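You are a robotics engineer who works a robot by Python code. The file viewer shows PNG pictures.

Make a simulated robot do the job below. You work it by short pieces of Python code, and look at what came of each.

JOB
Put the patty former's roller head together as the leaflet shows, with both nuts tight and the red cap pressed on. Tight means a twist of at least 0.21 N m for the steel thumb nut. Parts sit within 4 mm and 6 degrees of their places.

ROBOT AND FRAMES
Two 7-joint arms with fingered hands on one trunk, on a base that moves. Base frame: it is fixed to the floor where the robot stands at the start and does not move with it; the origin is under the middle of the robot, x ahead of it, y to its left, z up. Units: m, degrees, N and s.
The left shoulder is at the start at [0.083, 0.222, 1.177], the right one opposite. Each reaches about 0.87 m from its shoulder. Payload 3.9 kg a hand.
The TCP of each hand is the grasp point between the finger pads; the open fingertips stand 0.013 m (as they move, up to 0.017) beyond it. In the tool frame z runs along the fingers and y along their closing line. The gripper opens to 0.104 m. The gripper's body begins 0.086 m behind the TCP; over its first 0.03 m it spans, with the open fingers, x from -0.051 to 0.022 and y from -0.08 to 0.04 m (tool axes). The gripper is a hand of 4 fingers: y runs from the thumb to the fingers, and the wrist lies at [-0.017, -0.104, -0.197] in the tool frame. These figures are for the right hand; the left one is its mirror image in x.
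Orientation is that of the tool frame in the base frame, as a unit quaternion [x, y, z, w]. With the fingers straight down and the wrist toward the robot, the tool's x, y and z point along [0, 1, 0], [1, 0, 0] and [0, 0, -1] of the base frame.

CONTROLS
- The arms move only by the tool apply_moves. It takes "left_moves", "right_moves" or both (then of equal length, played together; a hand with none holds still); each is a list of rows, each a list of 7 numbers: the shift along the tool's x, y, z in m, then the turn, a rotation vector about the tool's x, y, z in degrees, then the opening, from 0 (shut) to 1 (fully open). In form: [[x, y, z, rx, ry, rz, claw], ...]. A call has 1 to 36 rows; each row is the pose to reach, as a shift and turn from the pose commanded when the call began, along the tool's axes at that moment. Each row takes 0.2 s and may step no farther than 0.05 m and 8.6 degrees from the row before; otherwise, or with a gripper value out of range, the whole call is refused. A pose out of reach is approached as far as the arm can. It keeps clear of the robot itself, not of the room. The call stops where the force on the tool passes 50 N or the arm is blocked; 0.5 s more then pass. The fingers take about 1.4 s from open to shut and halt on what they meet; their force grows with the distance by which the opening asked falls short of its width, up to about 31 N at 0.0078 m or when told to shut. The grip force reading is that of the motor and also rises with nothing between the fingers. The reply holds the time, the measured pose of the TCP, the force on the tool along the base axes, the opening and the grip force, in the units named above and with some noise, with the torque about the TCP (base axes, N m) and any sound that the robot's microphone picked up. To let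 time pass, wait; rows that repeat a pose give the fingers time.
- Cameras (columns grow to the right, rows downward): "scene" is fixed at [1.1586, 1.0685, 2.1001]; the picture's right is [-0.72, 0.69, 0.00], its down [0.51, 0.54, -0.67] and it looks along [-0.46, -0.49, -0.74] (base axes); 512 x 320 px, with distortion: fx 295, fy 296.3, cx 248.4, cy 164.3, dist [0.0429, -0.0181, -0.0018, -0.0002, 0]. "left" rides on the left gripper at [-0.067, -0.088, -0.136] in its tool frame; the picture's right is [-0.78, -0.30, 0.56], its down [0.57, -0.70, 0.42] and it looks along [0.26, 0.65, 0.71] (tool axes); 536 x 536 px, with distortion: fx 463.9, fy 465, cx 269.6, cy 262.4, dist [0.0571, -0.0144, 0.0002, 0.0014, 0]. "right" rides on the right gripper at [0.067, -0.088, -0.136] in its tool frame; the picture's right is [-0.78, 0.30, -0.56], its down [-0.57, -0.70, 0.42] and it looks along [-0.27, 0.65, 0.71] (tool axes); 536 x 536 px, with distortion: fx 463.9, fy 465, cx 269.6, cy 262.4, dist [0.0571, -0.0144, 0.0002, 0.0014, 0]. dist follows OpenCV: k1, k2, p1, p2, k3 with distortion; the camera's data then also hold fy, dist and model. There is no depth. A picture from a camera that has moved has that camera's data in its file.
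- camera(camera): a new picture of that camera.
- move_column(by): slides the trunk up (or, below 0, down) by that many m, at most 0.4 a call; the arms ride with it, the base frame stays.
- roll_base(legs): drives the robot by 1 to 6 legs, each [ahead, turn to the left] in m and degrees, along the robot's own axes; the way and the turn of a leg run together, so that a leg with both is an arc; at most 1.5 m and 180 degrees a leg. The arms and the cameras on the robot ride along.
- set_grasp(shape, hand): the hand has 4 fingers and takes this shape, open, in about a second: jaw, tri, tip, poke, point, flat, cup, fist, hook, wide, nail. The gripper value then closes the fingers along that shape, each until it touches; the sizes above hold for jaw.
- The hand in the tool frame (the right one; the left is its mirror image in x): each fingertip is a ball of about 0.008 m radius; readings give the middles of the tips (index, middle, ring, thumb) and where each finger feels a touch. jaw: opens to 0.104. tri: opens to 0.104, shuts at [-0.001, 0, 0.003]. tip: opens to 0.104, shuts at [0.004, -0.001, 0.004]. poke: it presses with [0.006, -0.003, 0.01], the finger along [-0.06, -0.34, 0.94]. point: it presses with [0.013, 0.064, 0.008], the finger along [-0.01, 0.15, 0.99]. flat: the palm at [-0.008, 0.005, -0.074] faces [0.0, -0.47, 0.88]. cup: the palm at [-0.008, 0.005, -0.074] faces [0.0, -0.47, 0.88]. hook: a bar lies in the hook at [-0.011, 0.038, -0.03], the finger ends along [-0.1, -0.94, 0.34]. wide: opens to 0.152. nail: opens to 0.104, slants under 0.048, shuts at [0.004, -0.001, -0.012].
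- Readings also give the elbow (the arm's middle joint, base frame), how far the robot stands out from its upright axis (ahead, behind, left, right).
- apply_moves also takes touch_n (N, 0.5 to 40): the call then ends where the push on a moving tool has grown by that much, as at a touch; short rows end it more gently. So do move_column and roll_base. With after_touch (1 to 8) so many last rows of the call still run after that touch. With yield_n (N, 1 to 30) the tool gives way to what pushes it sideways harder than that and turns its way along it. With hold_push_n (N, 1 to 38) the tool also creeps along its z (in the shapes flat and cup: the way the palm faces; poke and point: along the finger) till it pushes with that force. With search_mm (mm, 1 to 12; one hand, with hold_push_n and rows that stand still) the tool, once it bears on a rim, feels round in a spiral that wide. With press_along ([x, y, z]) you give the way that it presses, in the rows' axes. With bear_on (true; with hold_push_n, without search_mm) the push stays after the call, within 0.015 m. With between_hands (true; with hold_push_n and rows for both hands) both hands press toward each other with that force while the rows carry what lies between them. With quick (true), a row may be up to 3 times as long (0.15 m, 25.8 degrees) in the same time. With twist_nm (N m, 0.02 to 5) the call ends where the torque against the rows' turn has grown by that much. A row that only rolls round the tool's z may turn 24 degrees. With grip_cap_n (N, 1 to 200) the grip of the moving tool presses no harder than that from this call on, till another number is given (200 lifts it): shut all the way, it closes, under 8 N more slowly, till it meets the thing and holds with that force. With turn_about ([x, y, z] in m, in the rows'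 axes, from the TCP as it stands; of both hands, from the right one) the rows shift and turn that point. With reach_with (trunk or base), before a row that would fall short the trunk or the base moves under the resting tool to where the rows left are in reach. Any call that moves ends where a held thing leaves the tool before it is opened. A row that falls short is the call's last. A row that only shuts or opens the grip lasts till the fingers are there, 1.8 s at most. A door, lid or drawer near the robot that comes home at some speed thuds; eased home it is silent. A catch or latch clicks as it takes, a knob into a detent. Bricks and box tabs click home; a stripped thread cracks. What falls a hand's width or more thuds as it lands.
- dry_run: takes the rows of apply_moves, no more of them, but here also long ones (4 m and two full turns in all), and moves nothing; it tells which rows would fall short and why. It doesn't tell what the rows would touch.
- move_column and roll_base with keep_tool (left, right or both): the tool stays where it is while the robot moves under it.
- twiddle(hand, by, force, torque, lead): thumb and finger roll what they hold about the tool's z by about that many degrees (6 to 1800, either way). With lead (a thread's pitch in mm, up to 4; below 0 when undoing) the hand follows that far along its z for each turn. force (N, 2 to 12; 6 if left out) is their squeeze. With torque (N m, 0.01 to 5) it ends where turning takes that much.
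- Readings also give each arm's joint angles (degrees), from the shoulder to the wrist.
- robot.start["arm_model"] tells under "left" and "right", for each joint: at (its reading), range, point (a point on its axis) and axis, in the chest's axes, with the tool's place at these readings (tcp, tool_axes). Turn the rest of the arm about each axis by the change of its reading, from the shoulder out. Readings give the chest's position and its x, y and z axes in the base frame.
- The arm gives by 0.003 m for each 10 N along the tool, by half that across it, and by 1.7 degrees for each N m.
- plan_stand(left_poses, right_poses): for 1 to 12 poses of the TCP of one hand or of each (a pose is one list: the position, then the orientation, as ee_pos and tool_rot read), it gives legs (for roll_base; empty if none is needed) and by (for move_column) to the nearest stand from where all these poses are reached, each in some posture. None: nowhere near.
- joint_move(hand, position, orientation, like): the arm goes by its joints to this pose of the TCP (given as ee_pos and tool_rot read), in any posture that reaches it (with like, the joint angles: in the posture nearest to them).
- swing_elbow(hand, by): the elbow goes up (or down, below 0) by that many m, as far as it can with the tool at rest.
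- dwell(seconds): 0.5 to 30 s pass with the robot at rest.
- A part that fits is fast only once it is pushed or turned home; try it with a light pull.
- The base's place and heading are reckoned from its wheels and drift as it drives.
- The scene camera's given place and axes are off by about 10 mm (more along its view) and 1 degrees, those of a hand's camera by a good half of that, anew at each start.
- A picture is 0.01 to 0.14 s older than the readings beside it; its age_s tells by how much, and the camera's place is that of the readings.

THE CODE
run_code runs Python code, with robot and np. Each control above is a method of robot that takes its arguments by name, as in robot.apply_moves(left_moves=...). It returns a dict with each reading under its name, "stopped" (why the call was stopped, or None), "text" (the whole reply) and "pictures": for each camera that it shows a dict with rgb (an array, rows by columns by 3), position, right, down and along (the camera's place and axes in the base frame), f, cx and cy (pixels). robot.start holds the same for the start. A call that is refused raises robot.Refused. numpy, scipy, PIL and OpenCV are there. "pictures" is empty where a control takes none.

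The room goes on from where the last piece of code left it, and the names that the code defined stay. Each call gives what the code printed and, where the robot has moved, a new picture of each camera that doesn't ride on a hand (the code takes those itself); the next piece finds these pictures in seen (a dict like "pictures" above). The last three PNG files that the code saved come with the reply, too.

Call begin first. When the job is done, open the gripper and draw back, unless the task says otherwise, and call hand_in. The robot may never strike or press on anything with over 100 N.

Request:
begin()

```text
The code runs in /workdir/runs/start0.
clock: 0.0
left_ee_pos: [0.5488, 0.2585, 1.1293]
left_tool_rot: [0.707, 0.707, 0.0, 0.0]
left_force: [-0.2, -0.7, -0.6]
left_torque: [-0.03, 0.07, 0.0]
left_gripper_width: 0.1039
left_grasp_force: 0.0
left_shape: jaw
left_fingertips: [[-0.0123, 0.0593, 0.0028], [0.0112, 0.0587, 0.004], [0.0346, 0.0599, -0.0005], [-0.0005, -0.0597, 0.0004]]
left_joint angles: [40.3, 43.0, -2.7, 123.1, 44.7, -115.1, 35.7]
left_elbow: [0.2739, 0.3952, 1.0405]
right_ee_pos: [0.5883, -0.1465, 1.1975]
right_tool_rot: [0.707, 0.707, 0.0, 0.001]
right_force: [0.1, -0.1, -0.8]
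right_torque: [-0.03, -0.01, 0.0]
right_gripper_width: 0.1037
right_grasp_force: 0.2
right_shape: jaw
right_fingertips: [[0.0116, 0.0585, 0.0027], [-0.0111, 0.0596, 0.0032], [-0.0355, 0.0596, -0.0003], [0.0001, -0.0599, 0.0006]]
right_joint angles: [65.1, 42.2, -22.0, 110.0, 50.5, -114.4, 49.9]
right_elbow: [0.3417, -0.3533, 1.1292]
trunk travel left (down, up): [-0.625, 0.315]
robot x, y, heading: [-0.0014, 0.0019, -0.1]
stands out: [0.665, 0.235, 0.472, 0.429]
chest position: [0.0007, -0.0002, 1.1729]
chest axes: [[1.0, 0.0, -0.0002], [0.0, 1.0, 0.0], [0.0002, 0.0, 1.0]]
at 0 s; pictures: scene
```

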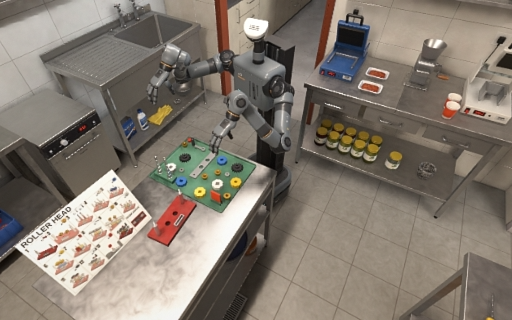

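```python
from PIL import Image
import os
print(robot.start.keys())
def save(p,name,scale=1):
    im=Image.fromarray(np.asarray(p['rgb']).astype('uint8'))
    if scale!=1: im=im.resize((int(im.width*scale),int(im.height*scale)),Image.LANCZOS)
    im.save(name)
r=robot.camera(camera='left'); pl=r['pictures']['left']; save(pl,'l.png',1.5)
r=robot.camera(camera='right'); pr=r['pictures']['right']; save(pr,'r.png',1.5)
r=robot.camera(camera='scene'); ps=r['pictures']['scene']; save(ps,'s.png',3)
print({k:v for k,v in pl.items() if k!='rgb'})
print(r.keys()); print(robot.start['arm_model'])
```

```text
dict_keys(['stopped', 'text', 'clock', 'left_ee_pos', 'left_tool_rot', 'left_force', 'left_torque', 'left_gripper_width', 'left_grasp_force', 'left_shape', 'left_fingertips', 'left_joint angles', 'left_elbow', 'right_ee_pos', 'right_tool_rot', 'right_force', 'right_torque', 'right_gripper_width', 'right_grasp_force', 'right_shape', 'right_fingertips', 'right_joint angles', 'right_elbow', 'trunk travel left (down, up)', 'robot x, y, heading', 'stands out', 'chest position', 'chest axes', 'pictures', 'arm_model'])
{'position': array([0.4609, 0.192 , 1.2674]), 'right': array([-0.2974, -0.7755, -0.557 ]), 'down': array([-0.7013,  0.5733, -0.4238]), 'along': array([ 0.648 ,  0.2646, -0.7143]), 'f': 463.9, 'cx': 269.6, 'cy': 262.4, 'fy': 465.0, 'dist': array([ 0.0571, -0.0144,  0.0002,  0.0014,  0.    ]), 'model': 'radial', 'age_s': 0.029}
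dict_keys(['stopped', 'text', 'taken', 'pictures'])
{'left': {'at': [40.29, 43.02, -2.74, 123.06, 44.65, -115.09, 35.68], 'range': [[-66.0, 170.0], [-23.0, 147.0], [-147.0, 147.0], [2.0, 144.0], [-164.0, 164.0], [-115.0, 115.0], [-172.0, 172.0]], 'point': [[0.0698, 0.1535, 0.0001], [0.083, 0.2216, 0.0048], [0.1336, 0.2753, -0.041], [0.2745, 0.3938, -0.1301], [0.3379, 0.348, -0.0484], [0.4435, 0.2756, 0.1543], [0.4766, 0.2756, 0.1104]], 'axis': [[0.0001, -0.9553, -0.2956], [0.7626, -0.1911, 0.618], [-0.5822, -0.6192, 0.5269], [0.2451, -0.7516, -0.6124], [-0.3322, 0.5283, -0.7814], [-0.4658, -0.8123, -0.3512], [-0.6019, -0.0001, 0.7985]], 'slides': [False, False, False, False, False, False, False], 'tcp': [0.548, 0.2588, -0.0423], 'tool_axes': [[0.0001, 1.0, 0.0001], [1.0, -0.0001, 0.0002], [0.0002, 0.0001, -1.0]]}, 'right': {'at': [65.13, 42.2, -22.01, 110.0, 50.47, -114.38, 49.88], 'range': [[-66.0, 170.0], [-23.0, 147.0], [-147.0, 147.0], [2.0, 144.0], [-164.0, 164.0], [-115.0, 115.0], [-172.0, 172.0]], 'point': [[0.0698, -0.1536, 0.0001], [0.0884, -0.2196, 0.0114], [0.1597, -0.2644, -0.0093], [0.3421, -0.3524, -0.0386], [0.3945, -0.2853, 0.0357], [0.4831, -0.1635, 0.2223], [0.5163, -0.1635, 0.1783]], 'axis': [[-0.0001, -0.9554, 0.2955], [-0.4204, -0.2681, -0.8668], [0.8222, -0.5165, -0.2391], [-0.1981, -0.6535, 0.7306], [0.2202, 0.6967, 0.6828], [0.6106, -0.6443, 0.4605], [0.602, -0.0002, -0.7985]], 'slides': [False, False, False, False, False, False, False], 'tcp': [0.5876, -0.1467, 0.0257], 'tool_axes': [[0.0, 1.0, -0.0003], [1.0, 0.0, 0.0002], [0.0002, -0.0003, -1.0]]}}
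at 0 s; pictures: l.png, r.png, s.png
```

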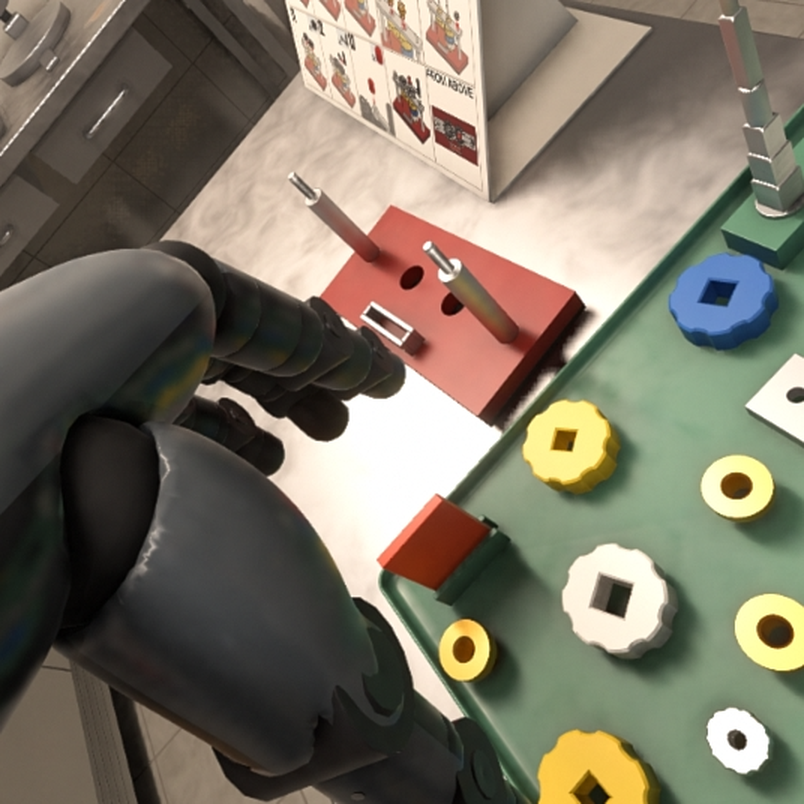

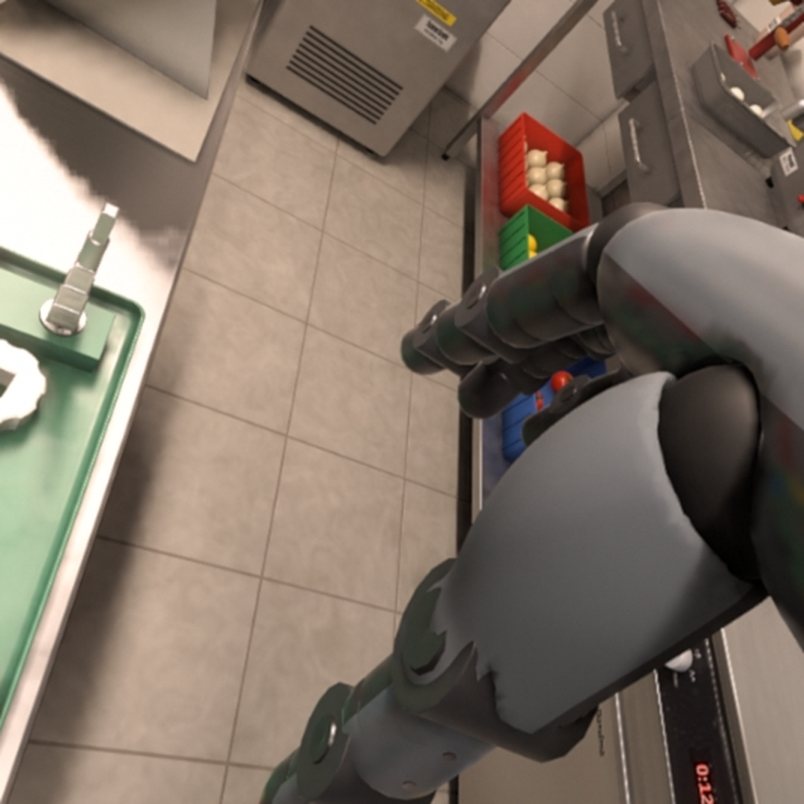

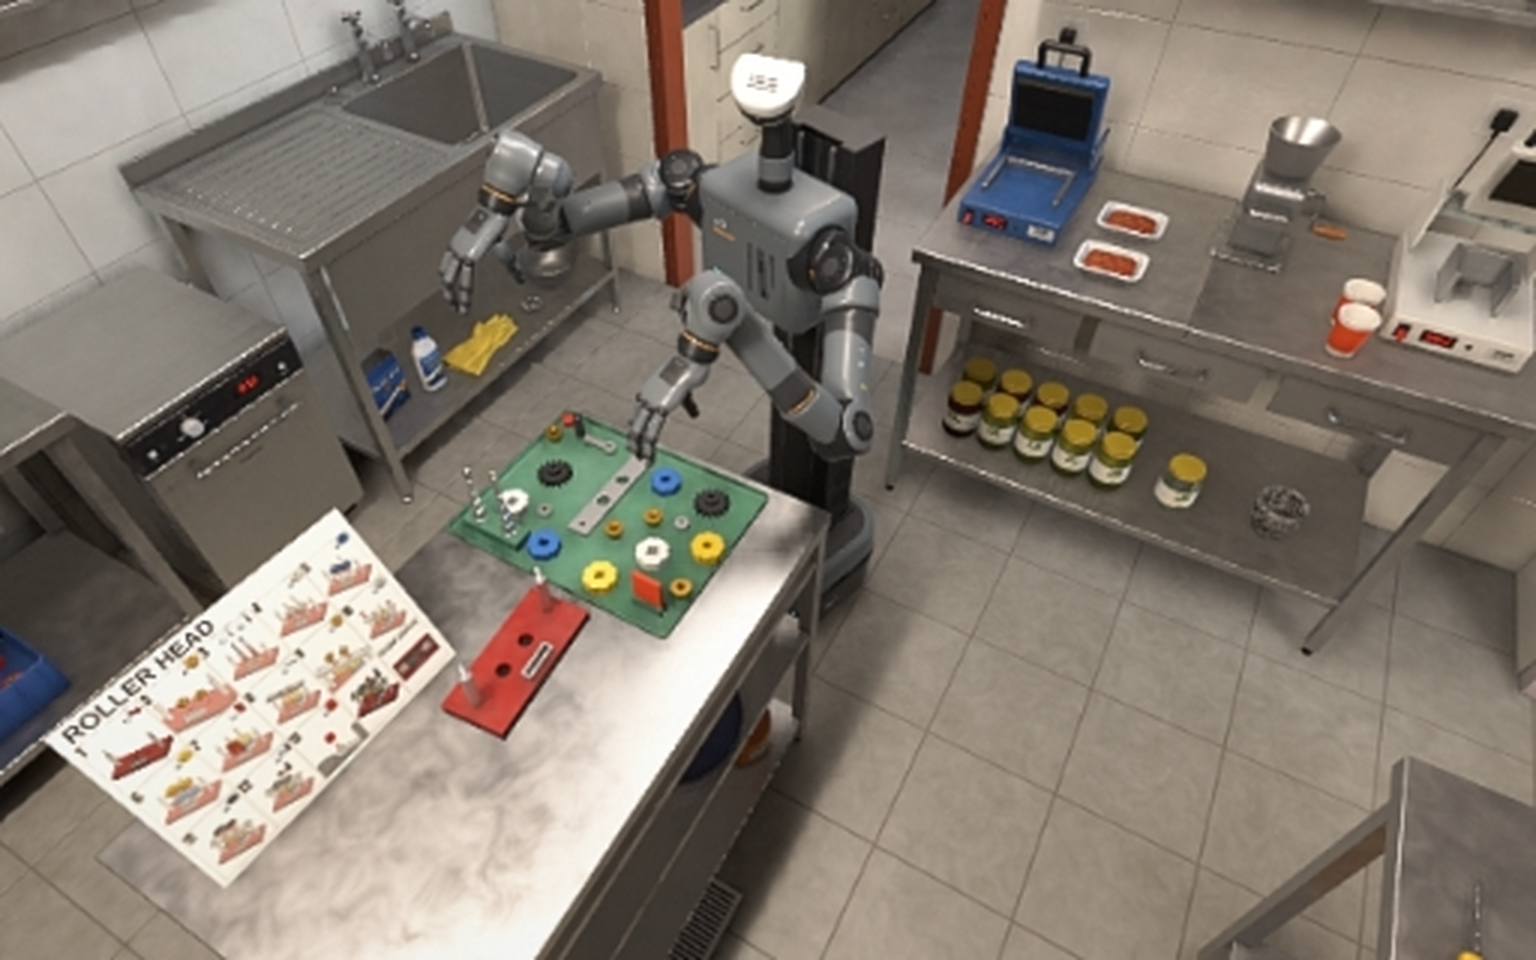

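```python
import cv2
from scipy.spatial.transform import Rotation as R
np.set_printoptions(precision=4,suppress=True,linewidth=150)
def Kof(p): return np.array([[p['f'],0,p['cx']],[0,p.get('fy',p['f']),p['cy']],[0,0,1.]])
def Mof(p): return np.array([p['right'],p['down'],p['along']]).T
def ray(p,u,v):
    n=cv2.undistortPoints(np.array([[[u,v]]],float),Kof(p),np.array(p['dist'],float))[0,0]
    d=Mof(p)@np.array([n[0],n[1],1]); return np.array(p['position'],float),d/np.linalg.norm(d)
def proj(p,X):
    X=np.atleast_2d(np.array(X,float)); Xc=(X-p['position'])@Mof(p)
    uv,_=cv2.projectPoints(Xc,np.zeros(3),np.zeros(3),Kof(p),np.array(p['dist'],float)); return uv[:,0,:].squeeze()
def onz(p,u,v,z):
    o,d=ray(p,u,v); return o+d*(z-o[2])/d[2]
def tri(obs):
    A=np.zeros((3,3));b=np.zeros(3);rs=[]
    for p,u,v in obs:
        o,d=ray(p,u,v);P=np.eye(3)-np.outer(d,d);A+=P;b+=P@o;rs.append((o,P))
    X=np.linalg.solve(A,b); return X,[round(float(np.linalg.norm(P@(X-o))),4) for o,P in rs]
for n,a,b in [('hole1',(526,638),(453,303)),('hole2',(503,668),(412,277)),('blue',(544,543),(718,292)),('yel',(599,573),(565,439)),('white',(652,550),(612,596)),('post1',(537,569),(429,246)),('post2',(463,664),(293,177)),('leafcorner',(455,655),(489,200))]:
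    print(n,tri([(ps,a[0]/3,a[1]/3),(pl,b[0]/1.5,b[1]/1.5)]))
for c in [(335,508),(455,655),(226,886),(45,740),(830,510),(98,858)]:
    print(c,[onz(ps,c[0]/3,c[1]/3,z) for z in (0.9,1.1)])
```

```text
hole1 (array([0.8646, 0.2601, 0.8837]), [0.0098, 0.0098])
hole2 (array([0.9218, 0.2807, 0.8824]), [0.0096, 0.0096])
blue (array([0.7312, 0.1151, 0.882 ]), [0.0086, 0.0086])
yel (array([0.7012, 0.239 , 0.8887]), [0.0098, 0.0098])
white (array([0.6033, 0.2616, 0.8902]), [0.0092, 0.0092])
post1 (array([0.807 , 0.2362, 0.9904]), [0.0084, 0.0084])
post2 (array([0.9813, 0.3055, 0.9907]), [0.0081, 0.0081])
leafcorner (array([0.9614, 0.1931, 0.8617]), [0.0086, 0.0086])
(335, 508) [array([ 0.9632, -0.2034,  0.9   ]), array([0.9958, 0.0085, 1.1   ])]
(455, 655) [array([0.9704, 0.2109, 0.9   ]), array([1.0017, 0.3538, 1.1   ])]
(226, 886) [array([1.3636, 0.3106, 0.9   ]), array([1.3294, 0.4369, 1.1   ])]
(45, 740) [array([ 1.4671, -0.0698,  0.9   ]), array([1.4157, 0.1199, 1.1   ])]
(830, 510) [array([0.3229, 0.4112, 0.9   ]), array([0.4621, 0.5208, 1.1   ])]
(98, 858) [array([1.4689, 0.1596, 0.9   ]), array([1.4172, 0.3111, 1.1   ])]
at 0 s; pictures: none, as the robot has not moved
```

```python
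def topdown(p,z,x0,x1,y0,y1,res,grid=0.1):
    # picture: up = +x, left = +y
    xs=np.arange(x1,x0,-res); ys=np.arange(y1,y0,-res)
    XX,YY=np.meshgrid(xs,ys,indexing='ij')
    P=np.stack([XX.ravel(),YY.ravel(),np.full(XX.size,z)],1)
    Xc=(P-p['position'])@Mof(p)
    x=Xc[:,0]/Xc[:,2];y=Xc[:,1]/Xc[:,2];k1,k2,p1,p2,k3=p['dist'];r2=x*x+y*y
    d=1+k1*r2+k2*r2*r2
    u=p['f']*(x*d+2*p1*x*y+p2*(r2+2*x*x))+p['cx'];v=p['fy']*(y*d+p1*(r2+2*y*y)+2*p2*x*y)+p['cy']
    bad=(Xc[:,2]<=0)|(r2>2.0);u[bad]=-10;v[bad]=-10
    im=cv2.remap(np.ascontiguousarray(p['rgb']),u.reshape(XX.shape).astype('f4'),v.reshape(XX.shape).astype('f4'),cv2.INTER_CUBIC)
    if grid:
        for gx in np.arange(np.ceil(x0/grid)*grid,x1,grid):
            i=int(round((x1-gx)/res)); cv2.line(im,(0,i),(im.shape[1],i),(0,255,255),1); cv2.putText(im,'%.2f'%gx,(2,i-2),0,0.4,(255,0,255),1)
        for gy in np.arange(np.ceil(y0/grid)*grid,y1,grid):
            j=int(round((y1-gy)/res)); cv2.line(im,(j,0),(j,im.shape[0]),(0,255,255),1); cv2.putText(im,'%.2f'%gy,(j+2,12),0,0.4,(255,0,255),1)
    return im
Image.fromarray(topdown(ps,0.86,-1.2,1.8,-0.8,2.2,0.003,0.25)).save('t1.png')
Image.fromarray(topdown(ps,0.0,-1.2,1.8,-0.8,2.2,0.003,0.25)).save('t0.png')
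```

```text
at 0 s; pictures: t1.png, t0.png
```

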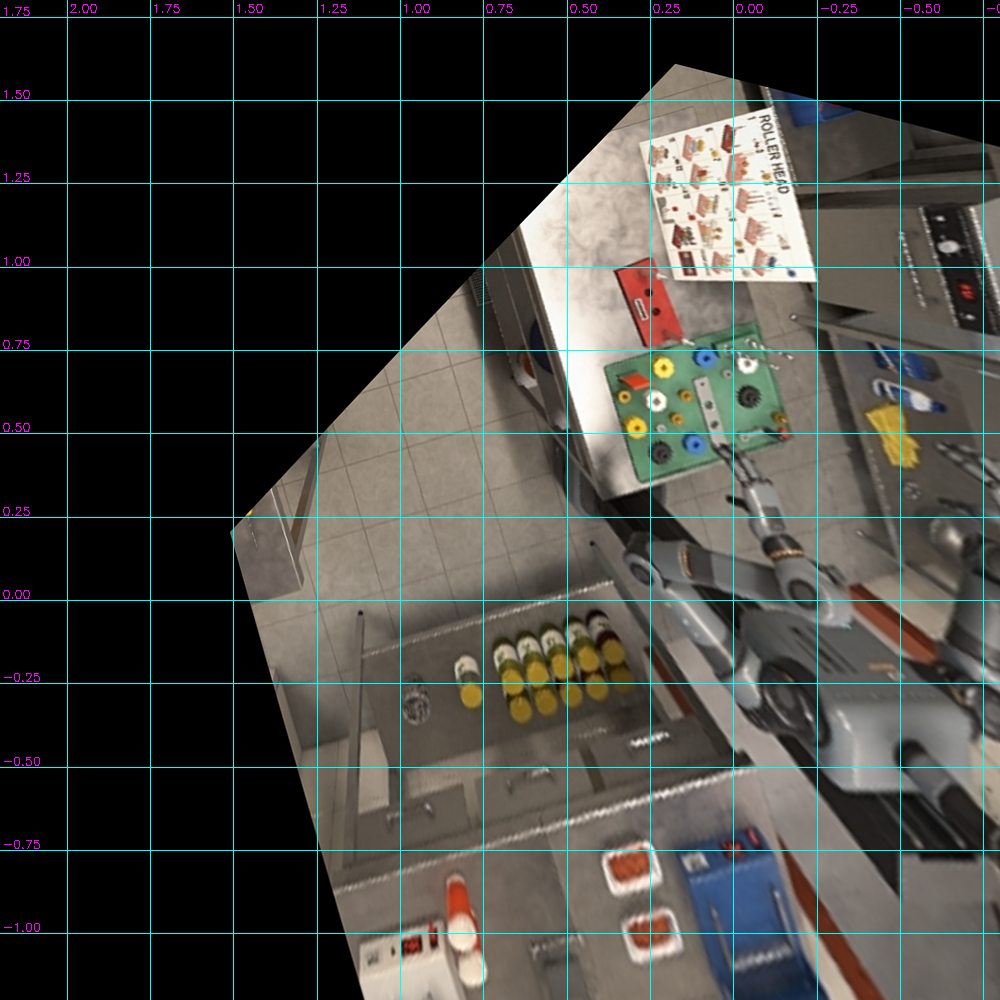

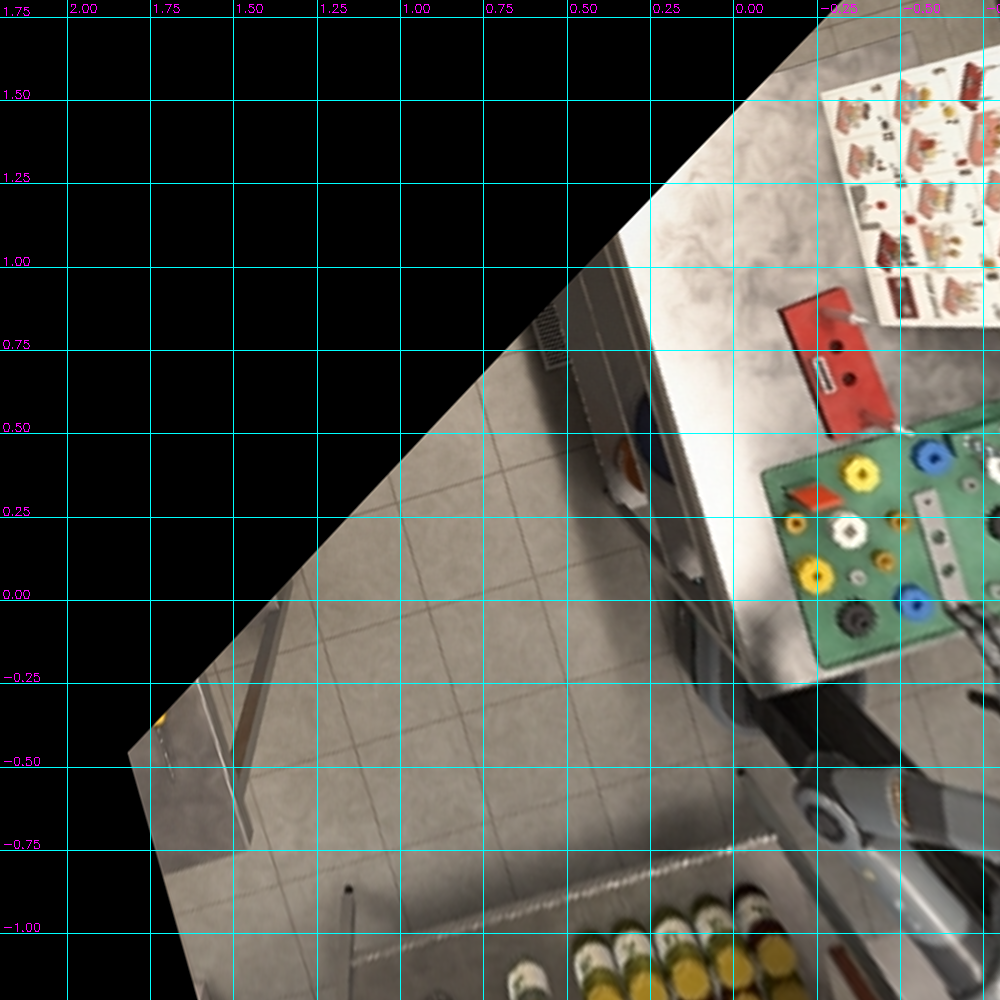

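```python
S=dict(robot.start)
def upd(r):
    for k,v in r.items():
        if k not in('pictures',): S[k]=v
    return r
def pose(h): return np.array(S[h+'_ee_pos'],float),R.from_quat(S[h+'_tool_rot'])
def Rdown(yaw=0):
    # fingers down, tool y along heading yaw
    return R.from_euler('z',yaw,degrees=True)*R.from_matrix(np.array([[0,1,0],[1,0,0],[0,0,-1.]]).T)
G={'left':1.0,'right':1.0}
def rows_to(h,pos,rot=None,g=None,step=0.04,astep=7.0,n=None):
    p0,r0=pose(h)
    if rot is None: rot=r0
    if g is None: g=G[h]
    d=r0.inv().apply(np.array(pos,float)-p0); rv=(r0.inv()*rot).as_rotvec(degrees=True)
    if n is None: n=int(max(1,np.ceil(np.linalg.norm(d)/step),np.ceil(np.linalg.norm(rv)/astep)))
    return [list(map(float,np.r_[d*i/n,rv*i/n,g])) for i in range(1,n+1)]
def am(h,rows,**kw):
    r=upd(robot.apply_moves(**{h+'_moves':rows},**kw)); G[h]=rows[-1][6]
    if r['stopped']: print('STOP:',r['stopped'])
    return r
def dry(h,pos,rot=None):
    r=robot.dry_run(**{h+'_moves':rows_to(h,pos,rot,n=1)}); return r['text']
def goto(h,pos,rot=None,g=None,step=0.04,astep=7.0,**kw):
    if rot is None: rot=pose(h)[1]
    while True:
        rows=rows_to(h,pos,rot,g,step,astep)
        r=am(h,rows[:36],**kw)
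        if len(rows)<=36 or r['stopped']: break
    p,q=pose(h); e=np.linalg.norm(p-pos); a=np.degrees((q.inv()*rot).magnitude())
    if (e>0.003 or a>1.5) and not r['stopped']: print('off by',p-pos,round(a,1))
    return r
def cam(h,name=None,scale=1.5):
    p=robot.camera(camera=h)['pictures'][h]
    p=dict(p)
    if h!='scene': p['tp'],p['tr']=pose(h); p['hand']=h
    if name: save(p,name,scale)
    return p
CT={}
for h,p in (('left',pl),('right',pr)):
    tp,tr=pose(h); CT[h]=(tr.inv().apply(p['position']-tp),tr.inv().as_matrix()@Mof(p)); print(CT[h])
def campose(h,cpos,along,down):
    a=np.array(along,float);a/=np.linalg.norm(a);d=np.array(down,float);d-=a*(d@a);d/=np.linalg.norm(d);M=np.array([np.cross(d,a),d,a]).T
    rot=R.from_matrix(M@CT[h][1].T); return np.array(cpos)-rot.apply(CT[h][0]),rot
print(robot.start['text'])
for h,pos,yaw in [('left',[0.45,0.2,1.15],0),('right',[0.45,0.0,1.15],0),('right',[0.5,-0.1,1.1],0)]:
    print(dry(h,pos,Rdown(yaw)))
```

```text
(array([-0.0665, -0.0879, -0.1381]), array([[-0.7755,  0.5733,  0.2646],
       [-0.2974, -0.7013,  0.648 ],
       [ 0.557 ,  0.4238,  0.7143]]))
(array([ 0.0666, -0.0888, -0.137 ]), array([[-0.7766, -0.5715, -0.265 ],
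       [ 0.296 , -0.7025,  0.6473],
       [-0.556 ,  0.4242,  0.7147]]))
clock: 0.0
left_ee_pos: [0.5488, 0.2585, 1.1293]
left_tool_rot: [0.707, 0.707, 0.0, 0.0]
left_force: [-0.2, -0.7, -0.6]
left_torque: [-0.03, 0.07, 0.0]
left_gripper_width: 0.1039
left_grasp_force: 0.0
left_shape: jaw
left_fingertips: [[-0.0123, 0.0593, 0.0028], [0.0112, 0.0587, 0.004], [0.0346, 0.0599, -0.0005], [-0.0005, -0.0597, 0.0004]]
left_joint angles: [40.3, 43.0, -2.7, 123.1, 44.7, -115.1, 35.7]
left_elbow: [0.2739, 0.3952, 1.0405]
right_ee_pos: [0.5883, -0.1465, 1.1975]
right_tool_rot: [0.707, 0.707, 0.0, 0.001]
right_force: [0.1, -0.1, -0.8]
right_torque: [-0.03, -0.01, 0.0]
right_gripper_width: 0.1037
right_grasp_force: 0.2
right_shape: jaw
right_fingertips: [[0.0116, 0.0585, 0.0027], [-0.0111, 0.0596, 0.0032], [-0.0355, 0.0596, -0.0003], [0.0001, -0.0599, 0.0006]]
right_joint angles: [65.1, 42.2, -22.0, 110.0, 50.5, -114.4, 49.9]
right_elbow: [0.3417, -0.3533, 1.1292]
trunk travel left (down, up): [-0.625, 0.315]
robot x, y, heading: [-0.0014, 0.0019, -0.1]
stands out: [0.665, 0.235, 0.472, 0.429]
chest position: [0.0007, -0.0002, 1.1729]
chest axes: [[1.0, 0.0, -0.0002], [0.0, 1.0, 0.0], [0.0002, 0.0, 1.0]]
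every row is in reach
left fingertips at the last pose, as now bent (base frame): [[0.508, 0.188, 1.148], [0.509, 0.211, 1.147], [0.509, 0.235, 1.151], [0.389, 0.2, 1.15]]
every row is in reach
right fingertips at the last pose, as now bent (base frame): [[0.508, 0.012, 1.148], [0.509, -0.011, 1.147], [0.508, -0.035, 1.151], [0.389, 0.0, 1.15]]
every row is in reach
right fingertips at the last pose, as now bent (base frame): [[0.558, -0.088, 1.097], [0.559, -0.111, 1.096], [0.558, -0.135, 1.1], [0.439, -0.1, 1.1]]
at 0 s; pictures: scene
```

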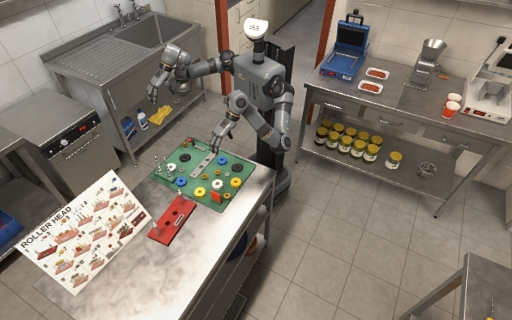

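```python
upd(robot.move_column(by=0.08))
print(pose('left')[0],pose('right')[0])
goto('left',[0.48,0.40,1.2],Rdown(0))
goto('right',[0.42,0.02,1.15],Rdown(0))
A1=cam('right','a1.png')
goto('right',[0.45,-0.08,1.10],Rdown(-10))
A2=cam('right','a2.png')
goto('right',[0.58,-0.0,1.15],Rdown(0))
A3=cam('right','a3.png')
print(S['text'])
```

```text
[0.5491 0.2586 1.209 ] [ 0.5884 -0.1456  1.2769]
off by [ 0.     -0.0001  0.0035] 0.5
clock: 7.5
left_ee_pos: [0.4782, 0.4001, 1.2009]
left_tool_rot: [0.707, 0.707, 0.0, 0.0]
left_force: [-0.5, -0.5, 0.1]
left_torque: [-0.02, 0.03, 0.0]
left_gripper_width: 0.1039
left_grasp_force: 0.1
left_shape: jaw
left_fingertips: [[-0.0123, 0.0593, 0.0028], [0.0112, 0.0587, 0.004], [0.0346, 0.0599, -0.0005], [-0.0005, -0.0597, 0.0004]]
left_joint angles: [8.5, 67.7, 25.9, 127.2, 70.3, -98.5, 27.4]
left_elbow: [0.1244, 0.4931, 1.1612]
right_ee_pos: [0.5787, 0.0001, 1.15]
right_tool_rot: [0.709, 0.705, -0.003, 0.003]
right_force: [-2.0, -0.1, -0.5]
right_torque: [-0.05, -0.05, 0.0]
right_gripper_width: 0.1036
right_grasp_force: 0.0
right_shape: jaw
right_fingertips: [[0.0116, 0.0585, 0.0027], [-0.0111, 0.0596, 0.0032], [-0.0353, 0.0603, -0.0003], [0.0001, -0.0599, 0.0006]]
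right_joint angles: [72.7, 40.0, -55.3, 111.6, 49.1, -97.7, 76.0]
right_elbow: [0.3594, -0.3241, 1.2273]
right joints allow a turn about the tool's z of: [120.0, -160.0]
trunk travel left (down, up): [-0.705, 0.235]
robot x, y, heading: [-0.0014, 0.0019, -0.1]
stands out: [0.657, 0.235, 0.57, 0.39]
chest position: [-0.0012, 0.0003, 1.2504]
chest axes: [[1.0, 0.0001, 0.0003], [-0.0001, 1.0, 0.0004], [-0.0003, -0.0004, 1.0]]
at 7 s; pictures: scene, a1.png, a2.png, a3.png
```

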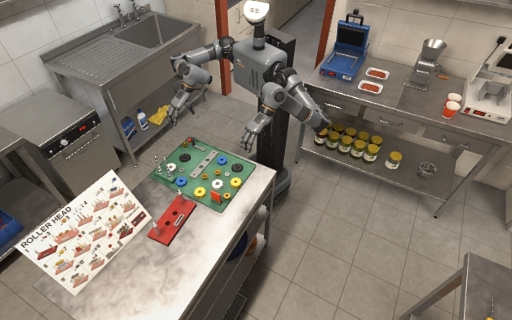

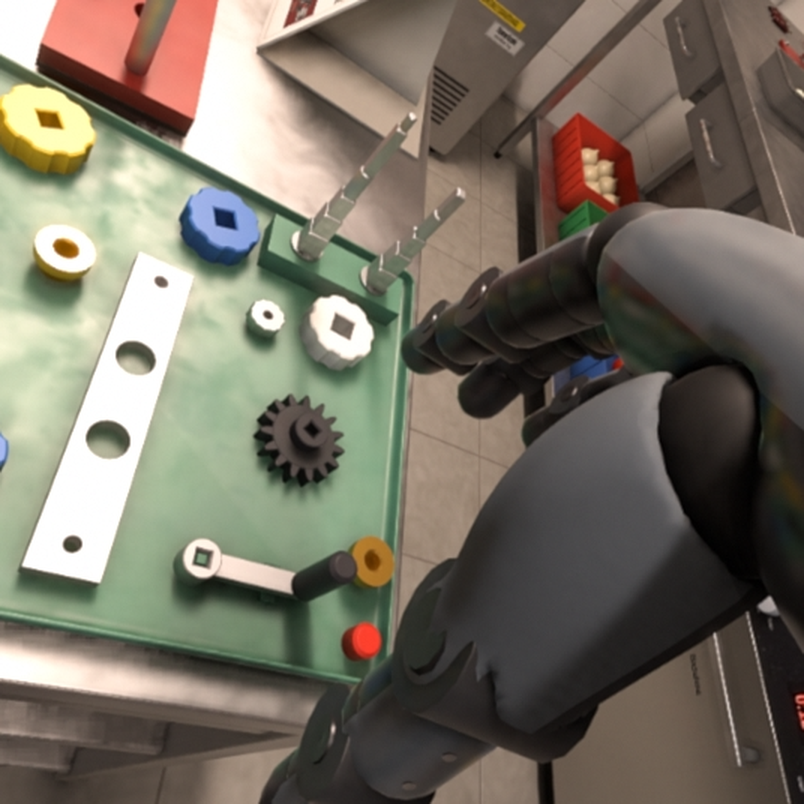

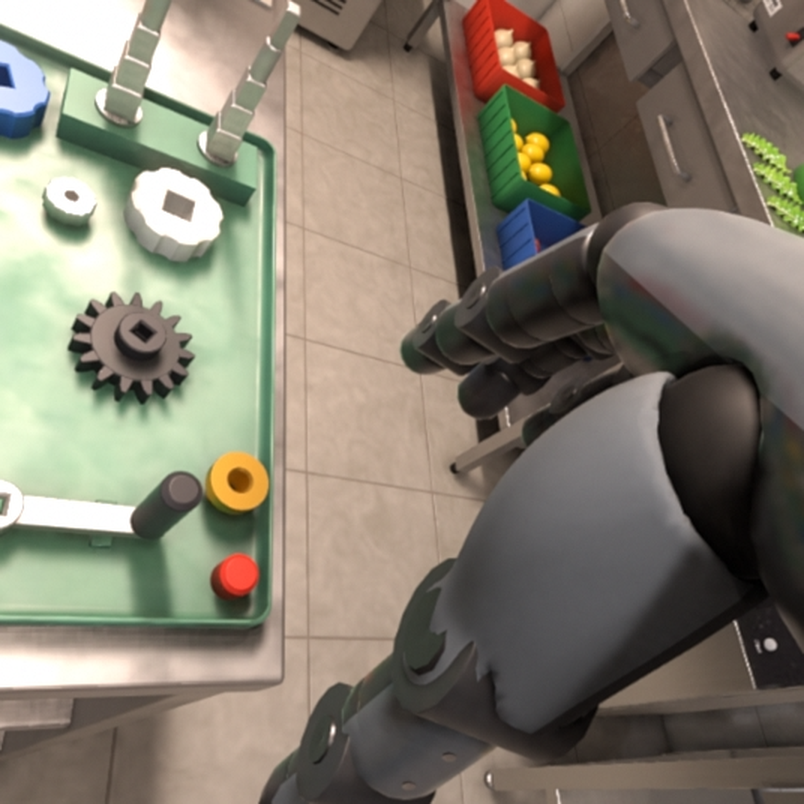

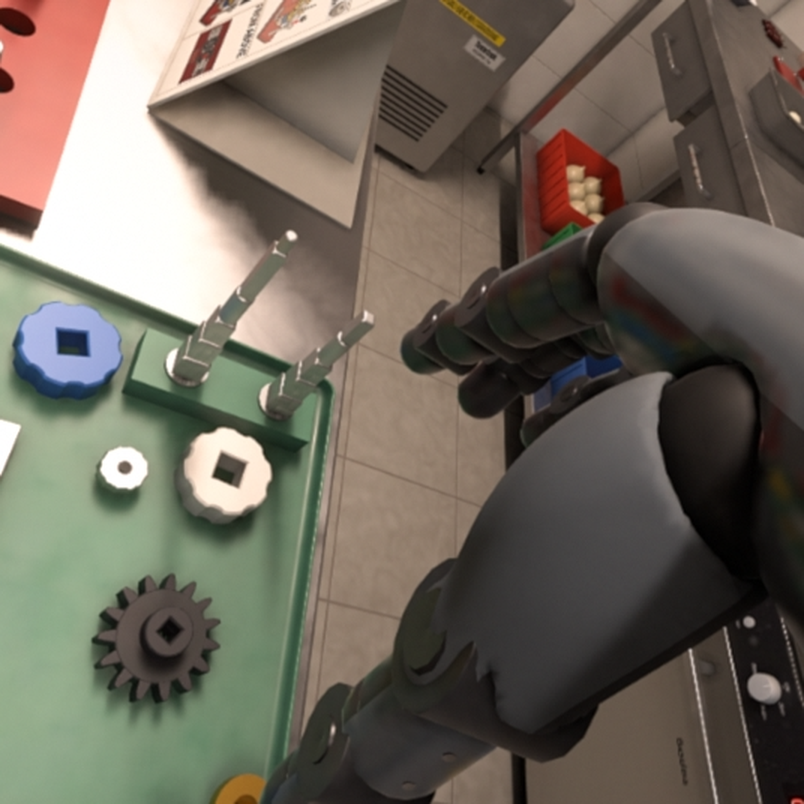

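```python
goto('right',[0.45,-0.2,1.2],Rdown(0))
goto('left',[0.42,0.2,1.13],Rdown(0))
A4=cam('left','a4.png')
goto('left',[0.55,0.12,1.15],Rdown(0))
A5=cam('left','a5.png')
goto('left',[0.64,0.24,1.15],Rdown(0))
A6=cam('left','a6.png')
```

```text
off by [ 0.0095  0.0104 -0.0037] 0.3
off by [0.0236 0.0773 0.0257] 0.0
at 16 s; pictures: scene, a4.png, a5.png, a6.png
```

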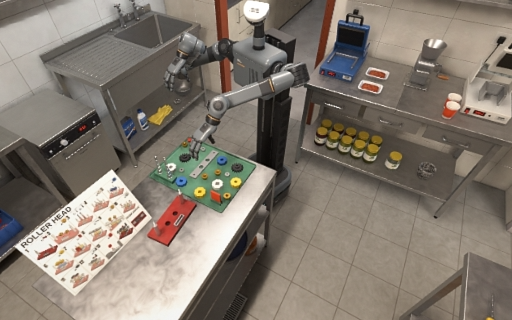

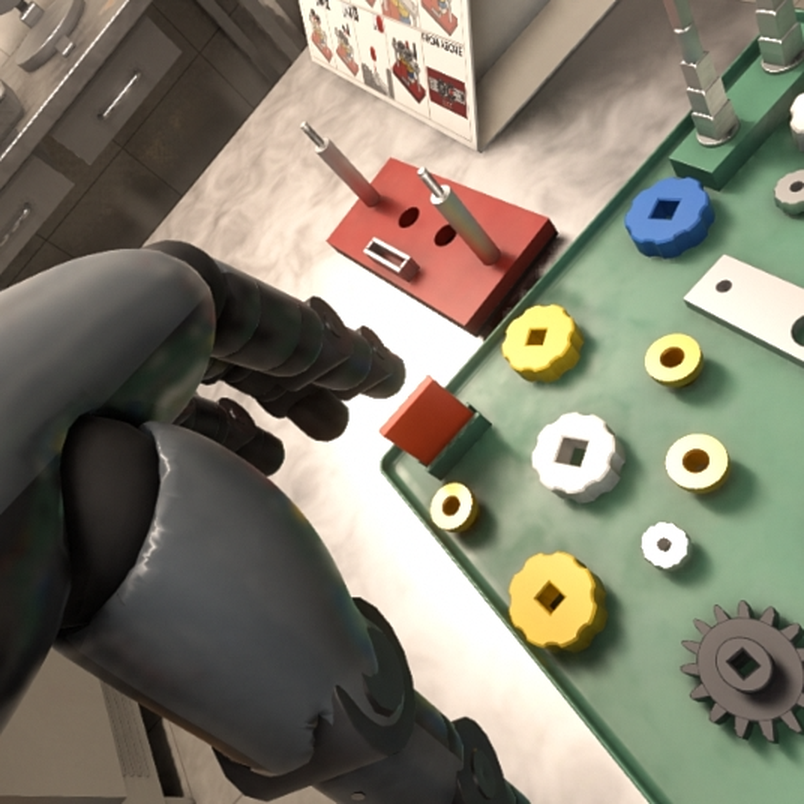

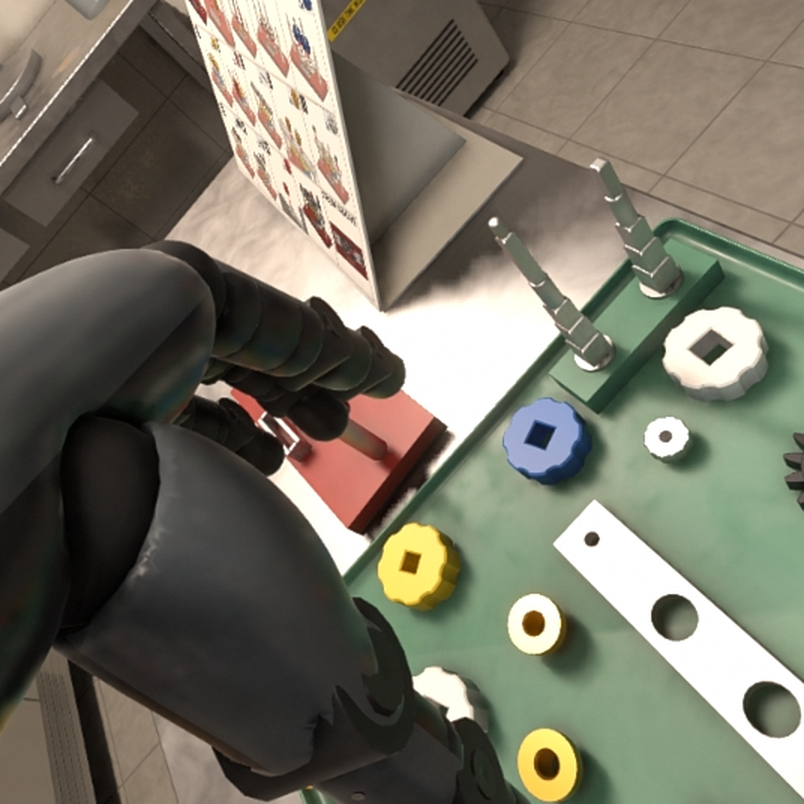

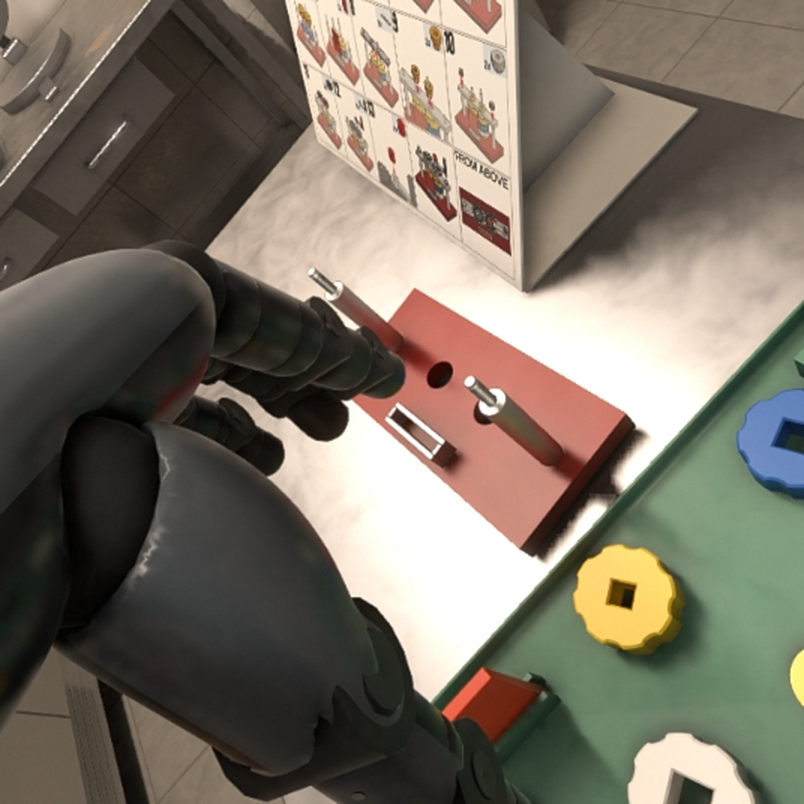

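```python
print(S['text'])
for p in (A4,A5,A6): print(p['tp'],p['position'],p['age_s'])
def T(*obs,s=1.5): return tri([(p,(u+.5)/s-.5,(v+.5)/s-.5) for p,u,v in obs])
print('blue',T((A1,224,218),(A3,73,342),(A4,664,209),(A5,542,434)))
print('white',T((A1,343,324),(A2,178,205),(A3,230,469),(A5,711,345)))
print('nut',T((A1,267,315),(A2,71,195),(A3,124,467),(A5,665,436)))
print('shaft1top',T((A1,411,117),(A3,290,236),(A5,494,221)))
print('shaft2top',T((A1,460,191),(A2,293,7),(A3,367,317),(A5,599,164)))
print('post1',T((A4,422,171),(A6,469,381),(pl,429,246)))
print('post2',T((A4,305,125),(A6,311,272),(pl,293,177)))
print('cap',T((A1,366,640),(A2,240,573)))
print('knob',T((A1,342,567),(A2,181,490)))
print('table corner',onz(A2,283/1.5,684/1.5,0.86),onz(A2,0,692/1.5,0.86),onz(A2,287/1.5,200/1.5,0.86))
```

```text
clock: 15.8
left_ee_pos: [0.6422, 0.2384, 1.1494]
left_tool_rot: [0.708, 0.706, 0.0, 0.0]
left_force: [-0.1, 0.1, -0.6]
left_torque: [0.07, -0.01, 0.01]
left_gripper_width: 0.1039
left_grasp_force: 0.1
left_shape: jaw
left_fingertips: [[-0.0123, 0.0593, 0.0028], [0.0112, 0.0587, 0.004], [0.0346, 0.0599, -0.0005], [-0.0005, -0.0597, 0.0004]]
left_joint angles: [-57.3, 143.7, 57.7, 101.1, 89.8, -44.6, 55.2]
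left_elbow: [0.225, 0.4012, 1.412]
right_ee_pos: [0.4598, -0.1906, 1.1944]
right_tool_rot: [0.706, 0.709, 0.002, -0.001]
right_force: [0.2, -0.7, 0.0]
right_torque: [0.0, 0.0, -0.01]
right_gripper_width: 0.1036
right_grasp_force: 0.0
right_shape: jaw
right_fingertips: [[0.0116, 0.0585, 0.0027], [-0.0111, 0.0596, 0.0032], [-0.0353, 0.0603, -0.0003], [0.0001, -0.0599, 0.0006]]
right_joint angles: [37.2, 54.1, -8.9, 143.7, 57.5, -115.3, 59.3]
right_elbow: [0.2472, -0.4316, 1.145]
left joints allow a turn about the tool's z of: [40.0, -20.0]
trunk travel left (down, up): [-0.705, 0.235]
robot x, y, heading: [-0.0014, 0.0019, -0.1]
stands out: [0.719, 0.235, 0.481, 0.51]
chest position: [-0.0004, -0.0009, 1.252]
chest axes: [[1.0, 0.0001, 0.0001], [-0.0001, 1.0, 0.0005], [-0.0001, -0.0005, 1.0]]
[0.4436 0.2773 1.1557] [0.3567 0.2096 1.2941] 0.044
[0.5494 0.1188 1.1518] [0.4619 0.052  1.2886] 0.027
[0.6422 0.2384 1.1494] [0.5538 0.1712 1.2857] 0.049
blue (array([0.7252, 0.1242, 0.8849]), [0.0024, 0.0024, 0.0015, 0.0031])
white (array([0.7071, 0.0068, 0.8917]), [0.0021, 0.0009, 0.0015, 0.0032])
nut (array([0.6751, 0.059 , 0.8856]), [0.0019, 0.0021, 0.0014, 0.0026])
shaft1top (array([0.7575, 0.0626, 1.0335]), [0.0008, 0.0012, 0.0019])
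shaft2top (array([0.7674, 0.0023, 1.0112]), [0.0022, 0.0019, 0.0015, 0.0029])
post1 (array([0.8013, 0.2426, 0.989 ]), [0.0004, 0.0001, 0.0005])
post2 (array([0.9789, 0.312 , 0.9877]), [0.0005, 0.0009, 0.001])
cap (array([ 0.5109, -0.1124,  0.867 ]), [0.001, 0.001])
knob (array([ 0.5182, -0.0559,  0.9207]), [0.0011, 0.0011])
table corner [ 0.4663 -0.1568  0.86  ] [ 0.4281 -0.0274  0.86  ] [ 0.8023 -0.0591  0.86  ]
at 16 s; pictures: none, as the robot has not moved
```

```python
from scipy.optimize import least_squares
AM=robot.start['arm_model']
def fk(h,q,pts=False):
    m=AM[h]; Rm=np.eye(3); t=np.zeros(3); P=[]
    for i in range(7):
        a=np.array(m['axis'][i]);a=a/np.linalg.norm(a);p=np.array(m['point'][i])
        P.append(Rm@p+t)
        Ri=cv2.Rodrigues(a*np.radians(q[i]-m['at'][i]))[0]
        t=Rm@(p-Ri@p)+t; Rm=Rm@Ri
    x=Rm@np.array(m['tcp'])+t; Ro=Rm@np.array(m['tool_axes']).T
    return (x,Ro,P) if pts else (x,Ro)
def chest(): return np.array(S['chest position']),np.array(S['chest axes']).T
for h in('left','right'):
    x,Ro,P=fk(h,S[h+'_joint angles'],True); c,C=chest(); print(c+C@x,S[h+'_ee_pos'],c+C@P[3],S[h+'_elbow'])
def ik(h,x,Ro,q0=None,margin=0):
    # x,Ro in chest frame
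    rg=np.array(AM[h]['range']); lo=rg[:,0]+margin;hi=rg[:,1]-margin; mid=rg.mean(1);hw=(rg[:,1]-rg[:,0])/2
    if q0 is None: q0=np.array([35,40,-10,95,45,-70,40.])
    q0=np.clip(q0,lo+.1,hi-.1)
    def f(q):
        a,b=fk(h,q); return np.r_[(a-x)*1000,cv2.Rodrigues(b@Ro.T)[0].ravel()*200,0.6*((q-mid)/hw)**3]
    s=least_squares(f,q0,bounds=(lo,hi),max_nfev=60)
    return s.x,np.linalg.norm(s.fun[:6]),np.min(np.minimum(s.x-rg[:,0],rg[:,1]-s.x))
for cz in (1.18,1.3,1.42):
  for ahead in (0.45,0.57,0.7,0.8):
    for z in (0.88,1.05):
        q,e,m=ik('right',np.array([ahead,-0.2,z-cz]),Rdown(0).as_matrix())
        print(cz,ahead,z,q.round(0),round(e,1),round(m))
```

```text
[0.6417 0.2392 1.1488] [0.6422, 0.2384, 1.1494] [0.2224 0.4004 1.4121] [0.225, 0.4012, 1.412]
[ 0.4596 -0.1911  1.1959] [0.4598, -0.1906, 1.1944] [ 0.2468 -0.4348  1.1451] [0.2472, -0.4316, 1.145]
1.18 0.45 0.88 [  0.  55. -30. 140.  16. -80.  56.] 0.0 4
1.18 0.45 1.05 [  23.   41.  -11.  144.   37. -115.   47.] 12.9 0
1.18 0.57 0.88 [ 18.  42. -29. 117.  22. -79.  45.] 0.0 27
1.18 0.57 1.05 [ 38.  54. -23. 124.  45. -96.  51.] 0.0 19
1.18 0.7 0.88 [ 37.  29. -28.  85.  23. -73.  33.] 0.0 42
1.18 0.7 1.05 [ 52.  37. -25.  91.  36. -90.  35.] 0.0 25
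1.18 0.8 0.88 [ 62.  28. -49.  48.  44. -54.  32.] 0.0 46
1.18 0.8 1.05 [ 72.  31. -36.  54.  43. -74.  27.] 0.0 41
1.3 0.45 0.88 [ -7.  45. -36. 124.   1. -64.  53.] 0.0 20
1.3 0.45 1.05 [  2.  46. -22. 144.  19. -92.  48.] 0.0 0
1.3 0.57 0.88 [ 11.  33. -32. 103.  10. -64.  42.] 0.0 41
1.3 0.57 1.05 [ 25.  50. -30. 122.  30. -83.  50.] 0.0 22
1.3 0.7 0.88 [ 33.  26. -34.  71.  19. -56.  36.] 0.0 49
1.3 0.7 1.05 [ 41.  32. -27.  88.  27. -78.  34.] 0.0 37
1.3 0.8 0.88 [  70.   17. -101.   21.   90.  -27.   31.] 6.0 19
1.3 0.8 1.05 [ 62.  27. -38.  52.  38. -63.  28.] 0.0 50
1.42 0.45 0.88 [ -7.  37. -42. 102.  -9. -47.  58.] 0.0 42
1.42 0.45 1.05 [ -4.  50. -35. 132.   6. -71.  54.] 0.0 12
1.42 0.57 0.88 [ 11.  27. -38.  82.   2. -46.  47.] 0.0 50
1.42 0.57 1.05 [ 12.  35. -29. 110.  13. -71.  41.] 0.0 34
1.42 0.7 0.88 [ 38.  17. -42.  41.  17. -33.  38.] 0.0 39
1.42 0.7 1.05 [ 34.  28. -31.  78.  21. -63.  35.] 0.0 51
1.42 0.8 0.88 [  63.   11. -144.   20.   86.   -6.   75.] 53.1 3
1.42 0.8 1.05 [ 62.  20. -50.  33.  44. -44.  28.] 0.0 31
at 16 s; pictures: none, as the robot has not moved
```

```python
def ikw(h,pos,rot,q0=None):
    c,C=chest(); return ik(h,C.T@(np.array(pos)-c),C.T@rot.as_matrix(),q0)
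def jm(h,pos,rot,q0=None):
    q,e,m=ikw(h,pos,rot,q0); print('ik',q.round(0),round(e,1),round(m))
    r=upd(robot.joint_move(hand=h,position=list(map(float,pos)),orientation=list(map(float,rot.as_quat())),like=list(map(float,q))))
    if r['stopped']: print('STOP',r['stopped'])
    print(S[h+'_joint angles'],pose(h)[0]); return r
upd(robot.move_column(by=0.22))
print(S['chest position'])
jm('left',[0.52,0.22,1.15],Rdown(0))
jm('right',[0.52,-0.22,1.15],Rdown(0))
print(S['text'])
```

```text
[0.0003, -0.0003, 1.4708]
ik [  8.  48. -28. 126.  20. -75.  48.] 0.0 18
[7.3, 47.6, -28.1, 125.5, 18.8, -75.5, 47.5] [0.519  0.22   1.1504]
ik [  7.  48. -28. 125.  19. -75.  48.] 0.0 19
[7.3, 47.5, -27.7, 125.6, 19.5, -75.9, 47.3] [ 0.5202 -0.2207  1.1492]
clock: 24.1
left_ee_pos: [0.5206, 0.221, 1.1496]
left_tool_rot: [0.707, 0.708, 0.002, 0.001]
left_force: [-0.4, 1.0, -0.5]
left_torque: [0.01, -0.02, 0.01]
left_gripper_width: 0.1039
left_grasp_force: 0.2
left_shape: jaw
left_fingertips: [[-0.0123, 0.0593, 0.0028], [0.0112, 0.0587, 0.004], [0.0346, 0.0599, -0.0005], [-0.0005, -0.0597, 0.0004]]
left_joint angles: [7.2, 47.7, -27.8, 125.7, 19.1, -75.6, 47.5]
left_elbow: [0.1299, 0.4252, 1.2734]
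right_ee_pos: [0.5202, -0.2207, 1.1492]
right_tool_rot: [0.708, 0.707, 0.0, -0.002]
right_force: [-0.2, -0.3, -0.8]
right_torque: [0.01, -0.01, 0.0]
right_gripper_width: 0.1037
right_grasp_force: 0.1
right_shape: jaw
right_fingertips: [[0.0116, 0.0585, 0.0027], [-0.0111, 0.0596, 0.0032], [-0.0353, 0.0603, -0.0003], [0.0001, -0.0599, 0.0006]]
right_joint angles: [7.3, 47.5, -27.7, 125.6, 19.5, -75.9, 47.3]
right_elbow: [0.1295, -0.4271, 1.2711]
trunk travel left (down, up): [-0.925, 0.015]
robot x, y, heading: [-0.0014, 0.0019, -0.1]
stands out: [0.598, 0.235, 0.505, 0.504]
chest position: [0.0007, 0.0004, 1.4734]
chest axes: [[1.0, -0.0001, -0.0003], [0.0001, 1.0, 0.0], [0.0003, 0.0, 1.0]]
at 24 s; pictures: scene
```

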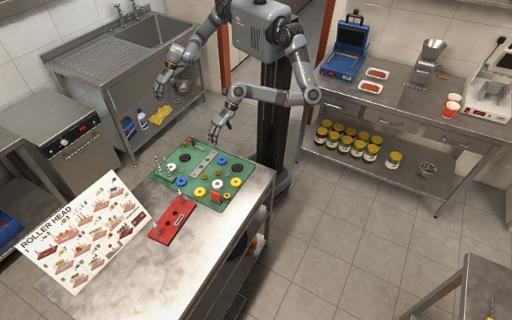

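```python
for h in('left','right'): upd(robot.swing_elbow(hand=h,by=-0.05))
print(S['stands out'],S['left_elbow'],S['left_joint angles'])
r=upd(robot.roll_base(legs=[[0,104]])); print(r['stopped'],S['robot x, y, heading'])
p=cam('scene','s.png',2)
```

```text
[0.597, 0.235, 0.434, 0.434] [0.1144, 0.3597, 1.2184] [3.1, 30.5, -19.8, 123.9, 11.5, -81.3, 33.0]
None [-0.0002, -0.0002, 102.6]
at 31 s; pictures: scene, s.png
```

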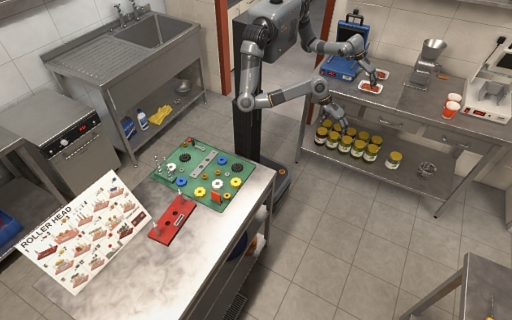

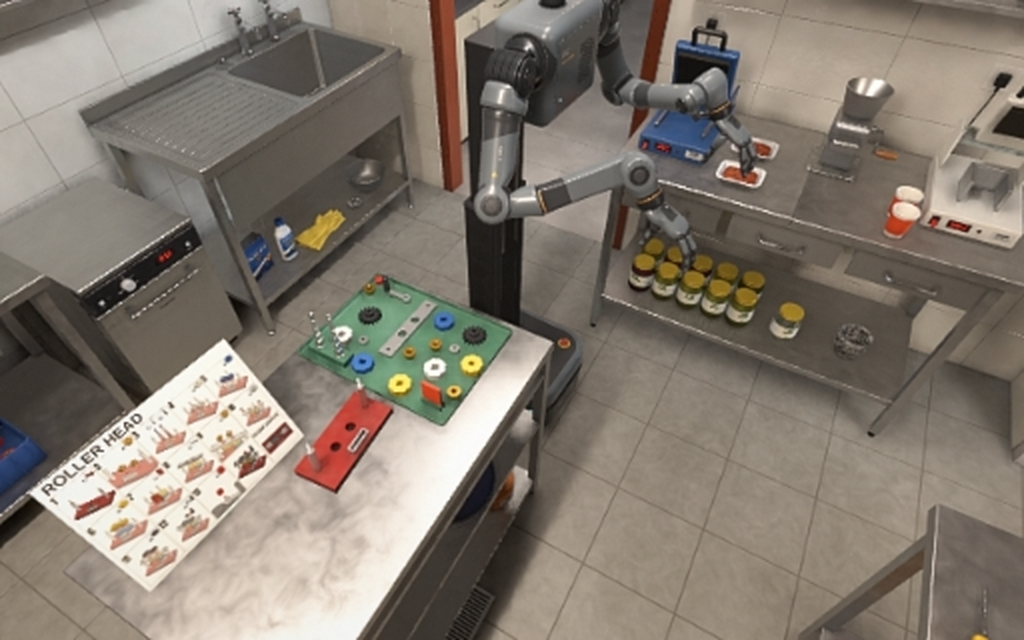

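```python
r=upd(robot.roll_base(legs=[[0.76,0],[0,-86]])); print(r['stopped'],S['robot x, y, heading'])
p=cam('scene','s.png',2)
```

```text
None [-0.1591, 0.7266, 18.2]
at 39 s; pictures: scene, s.png
```

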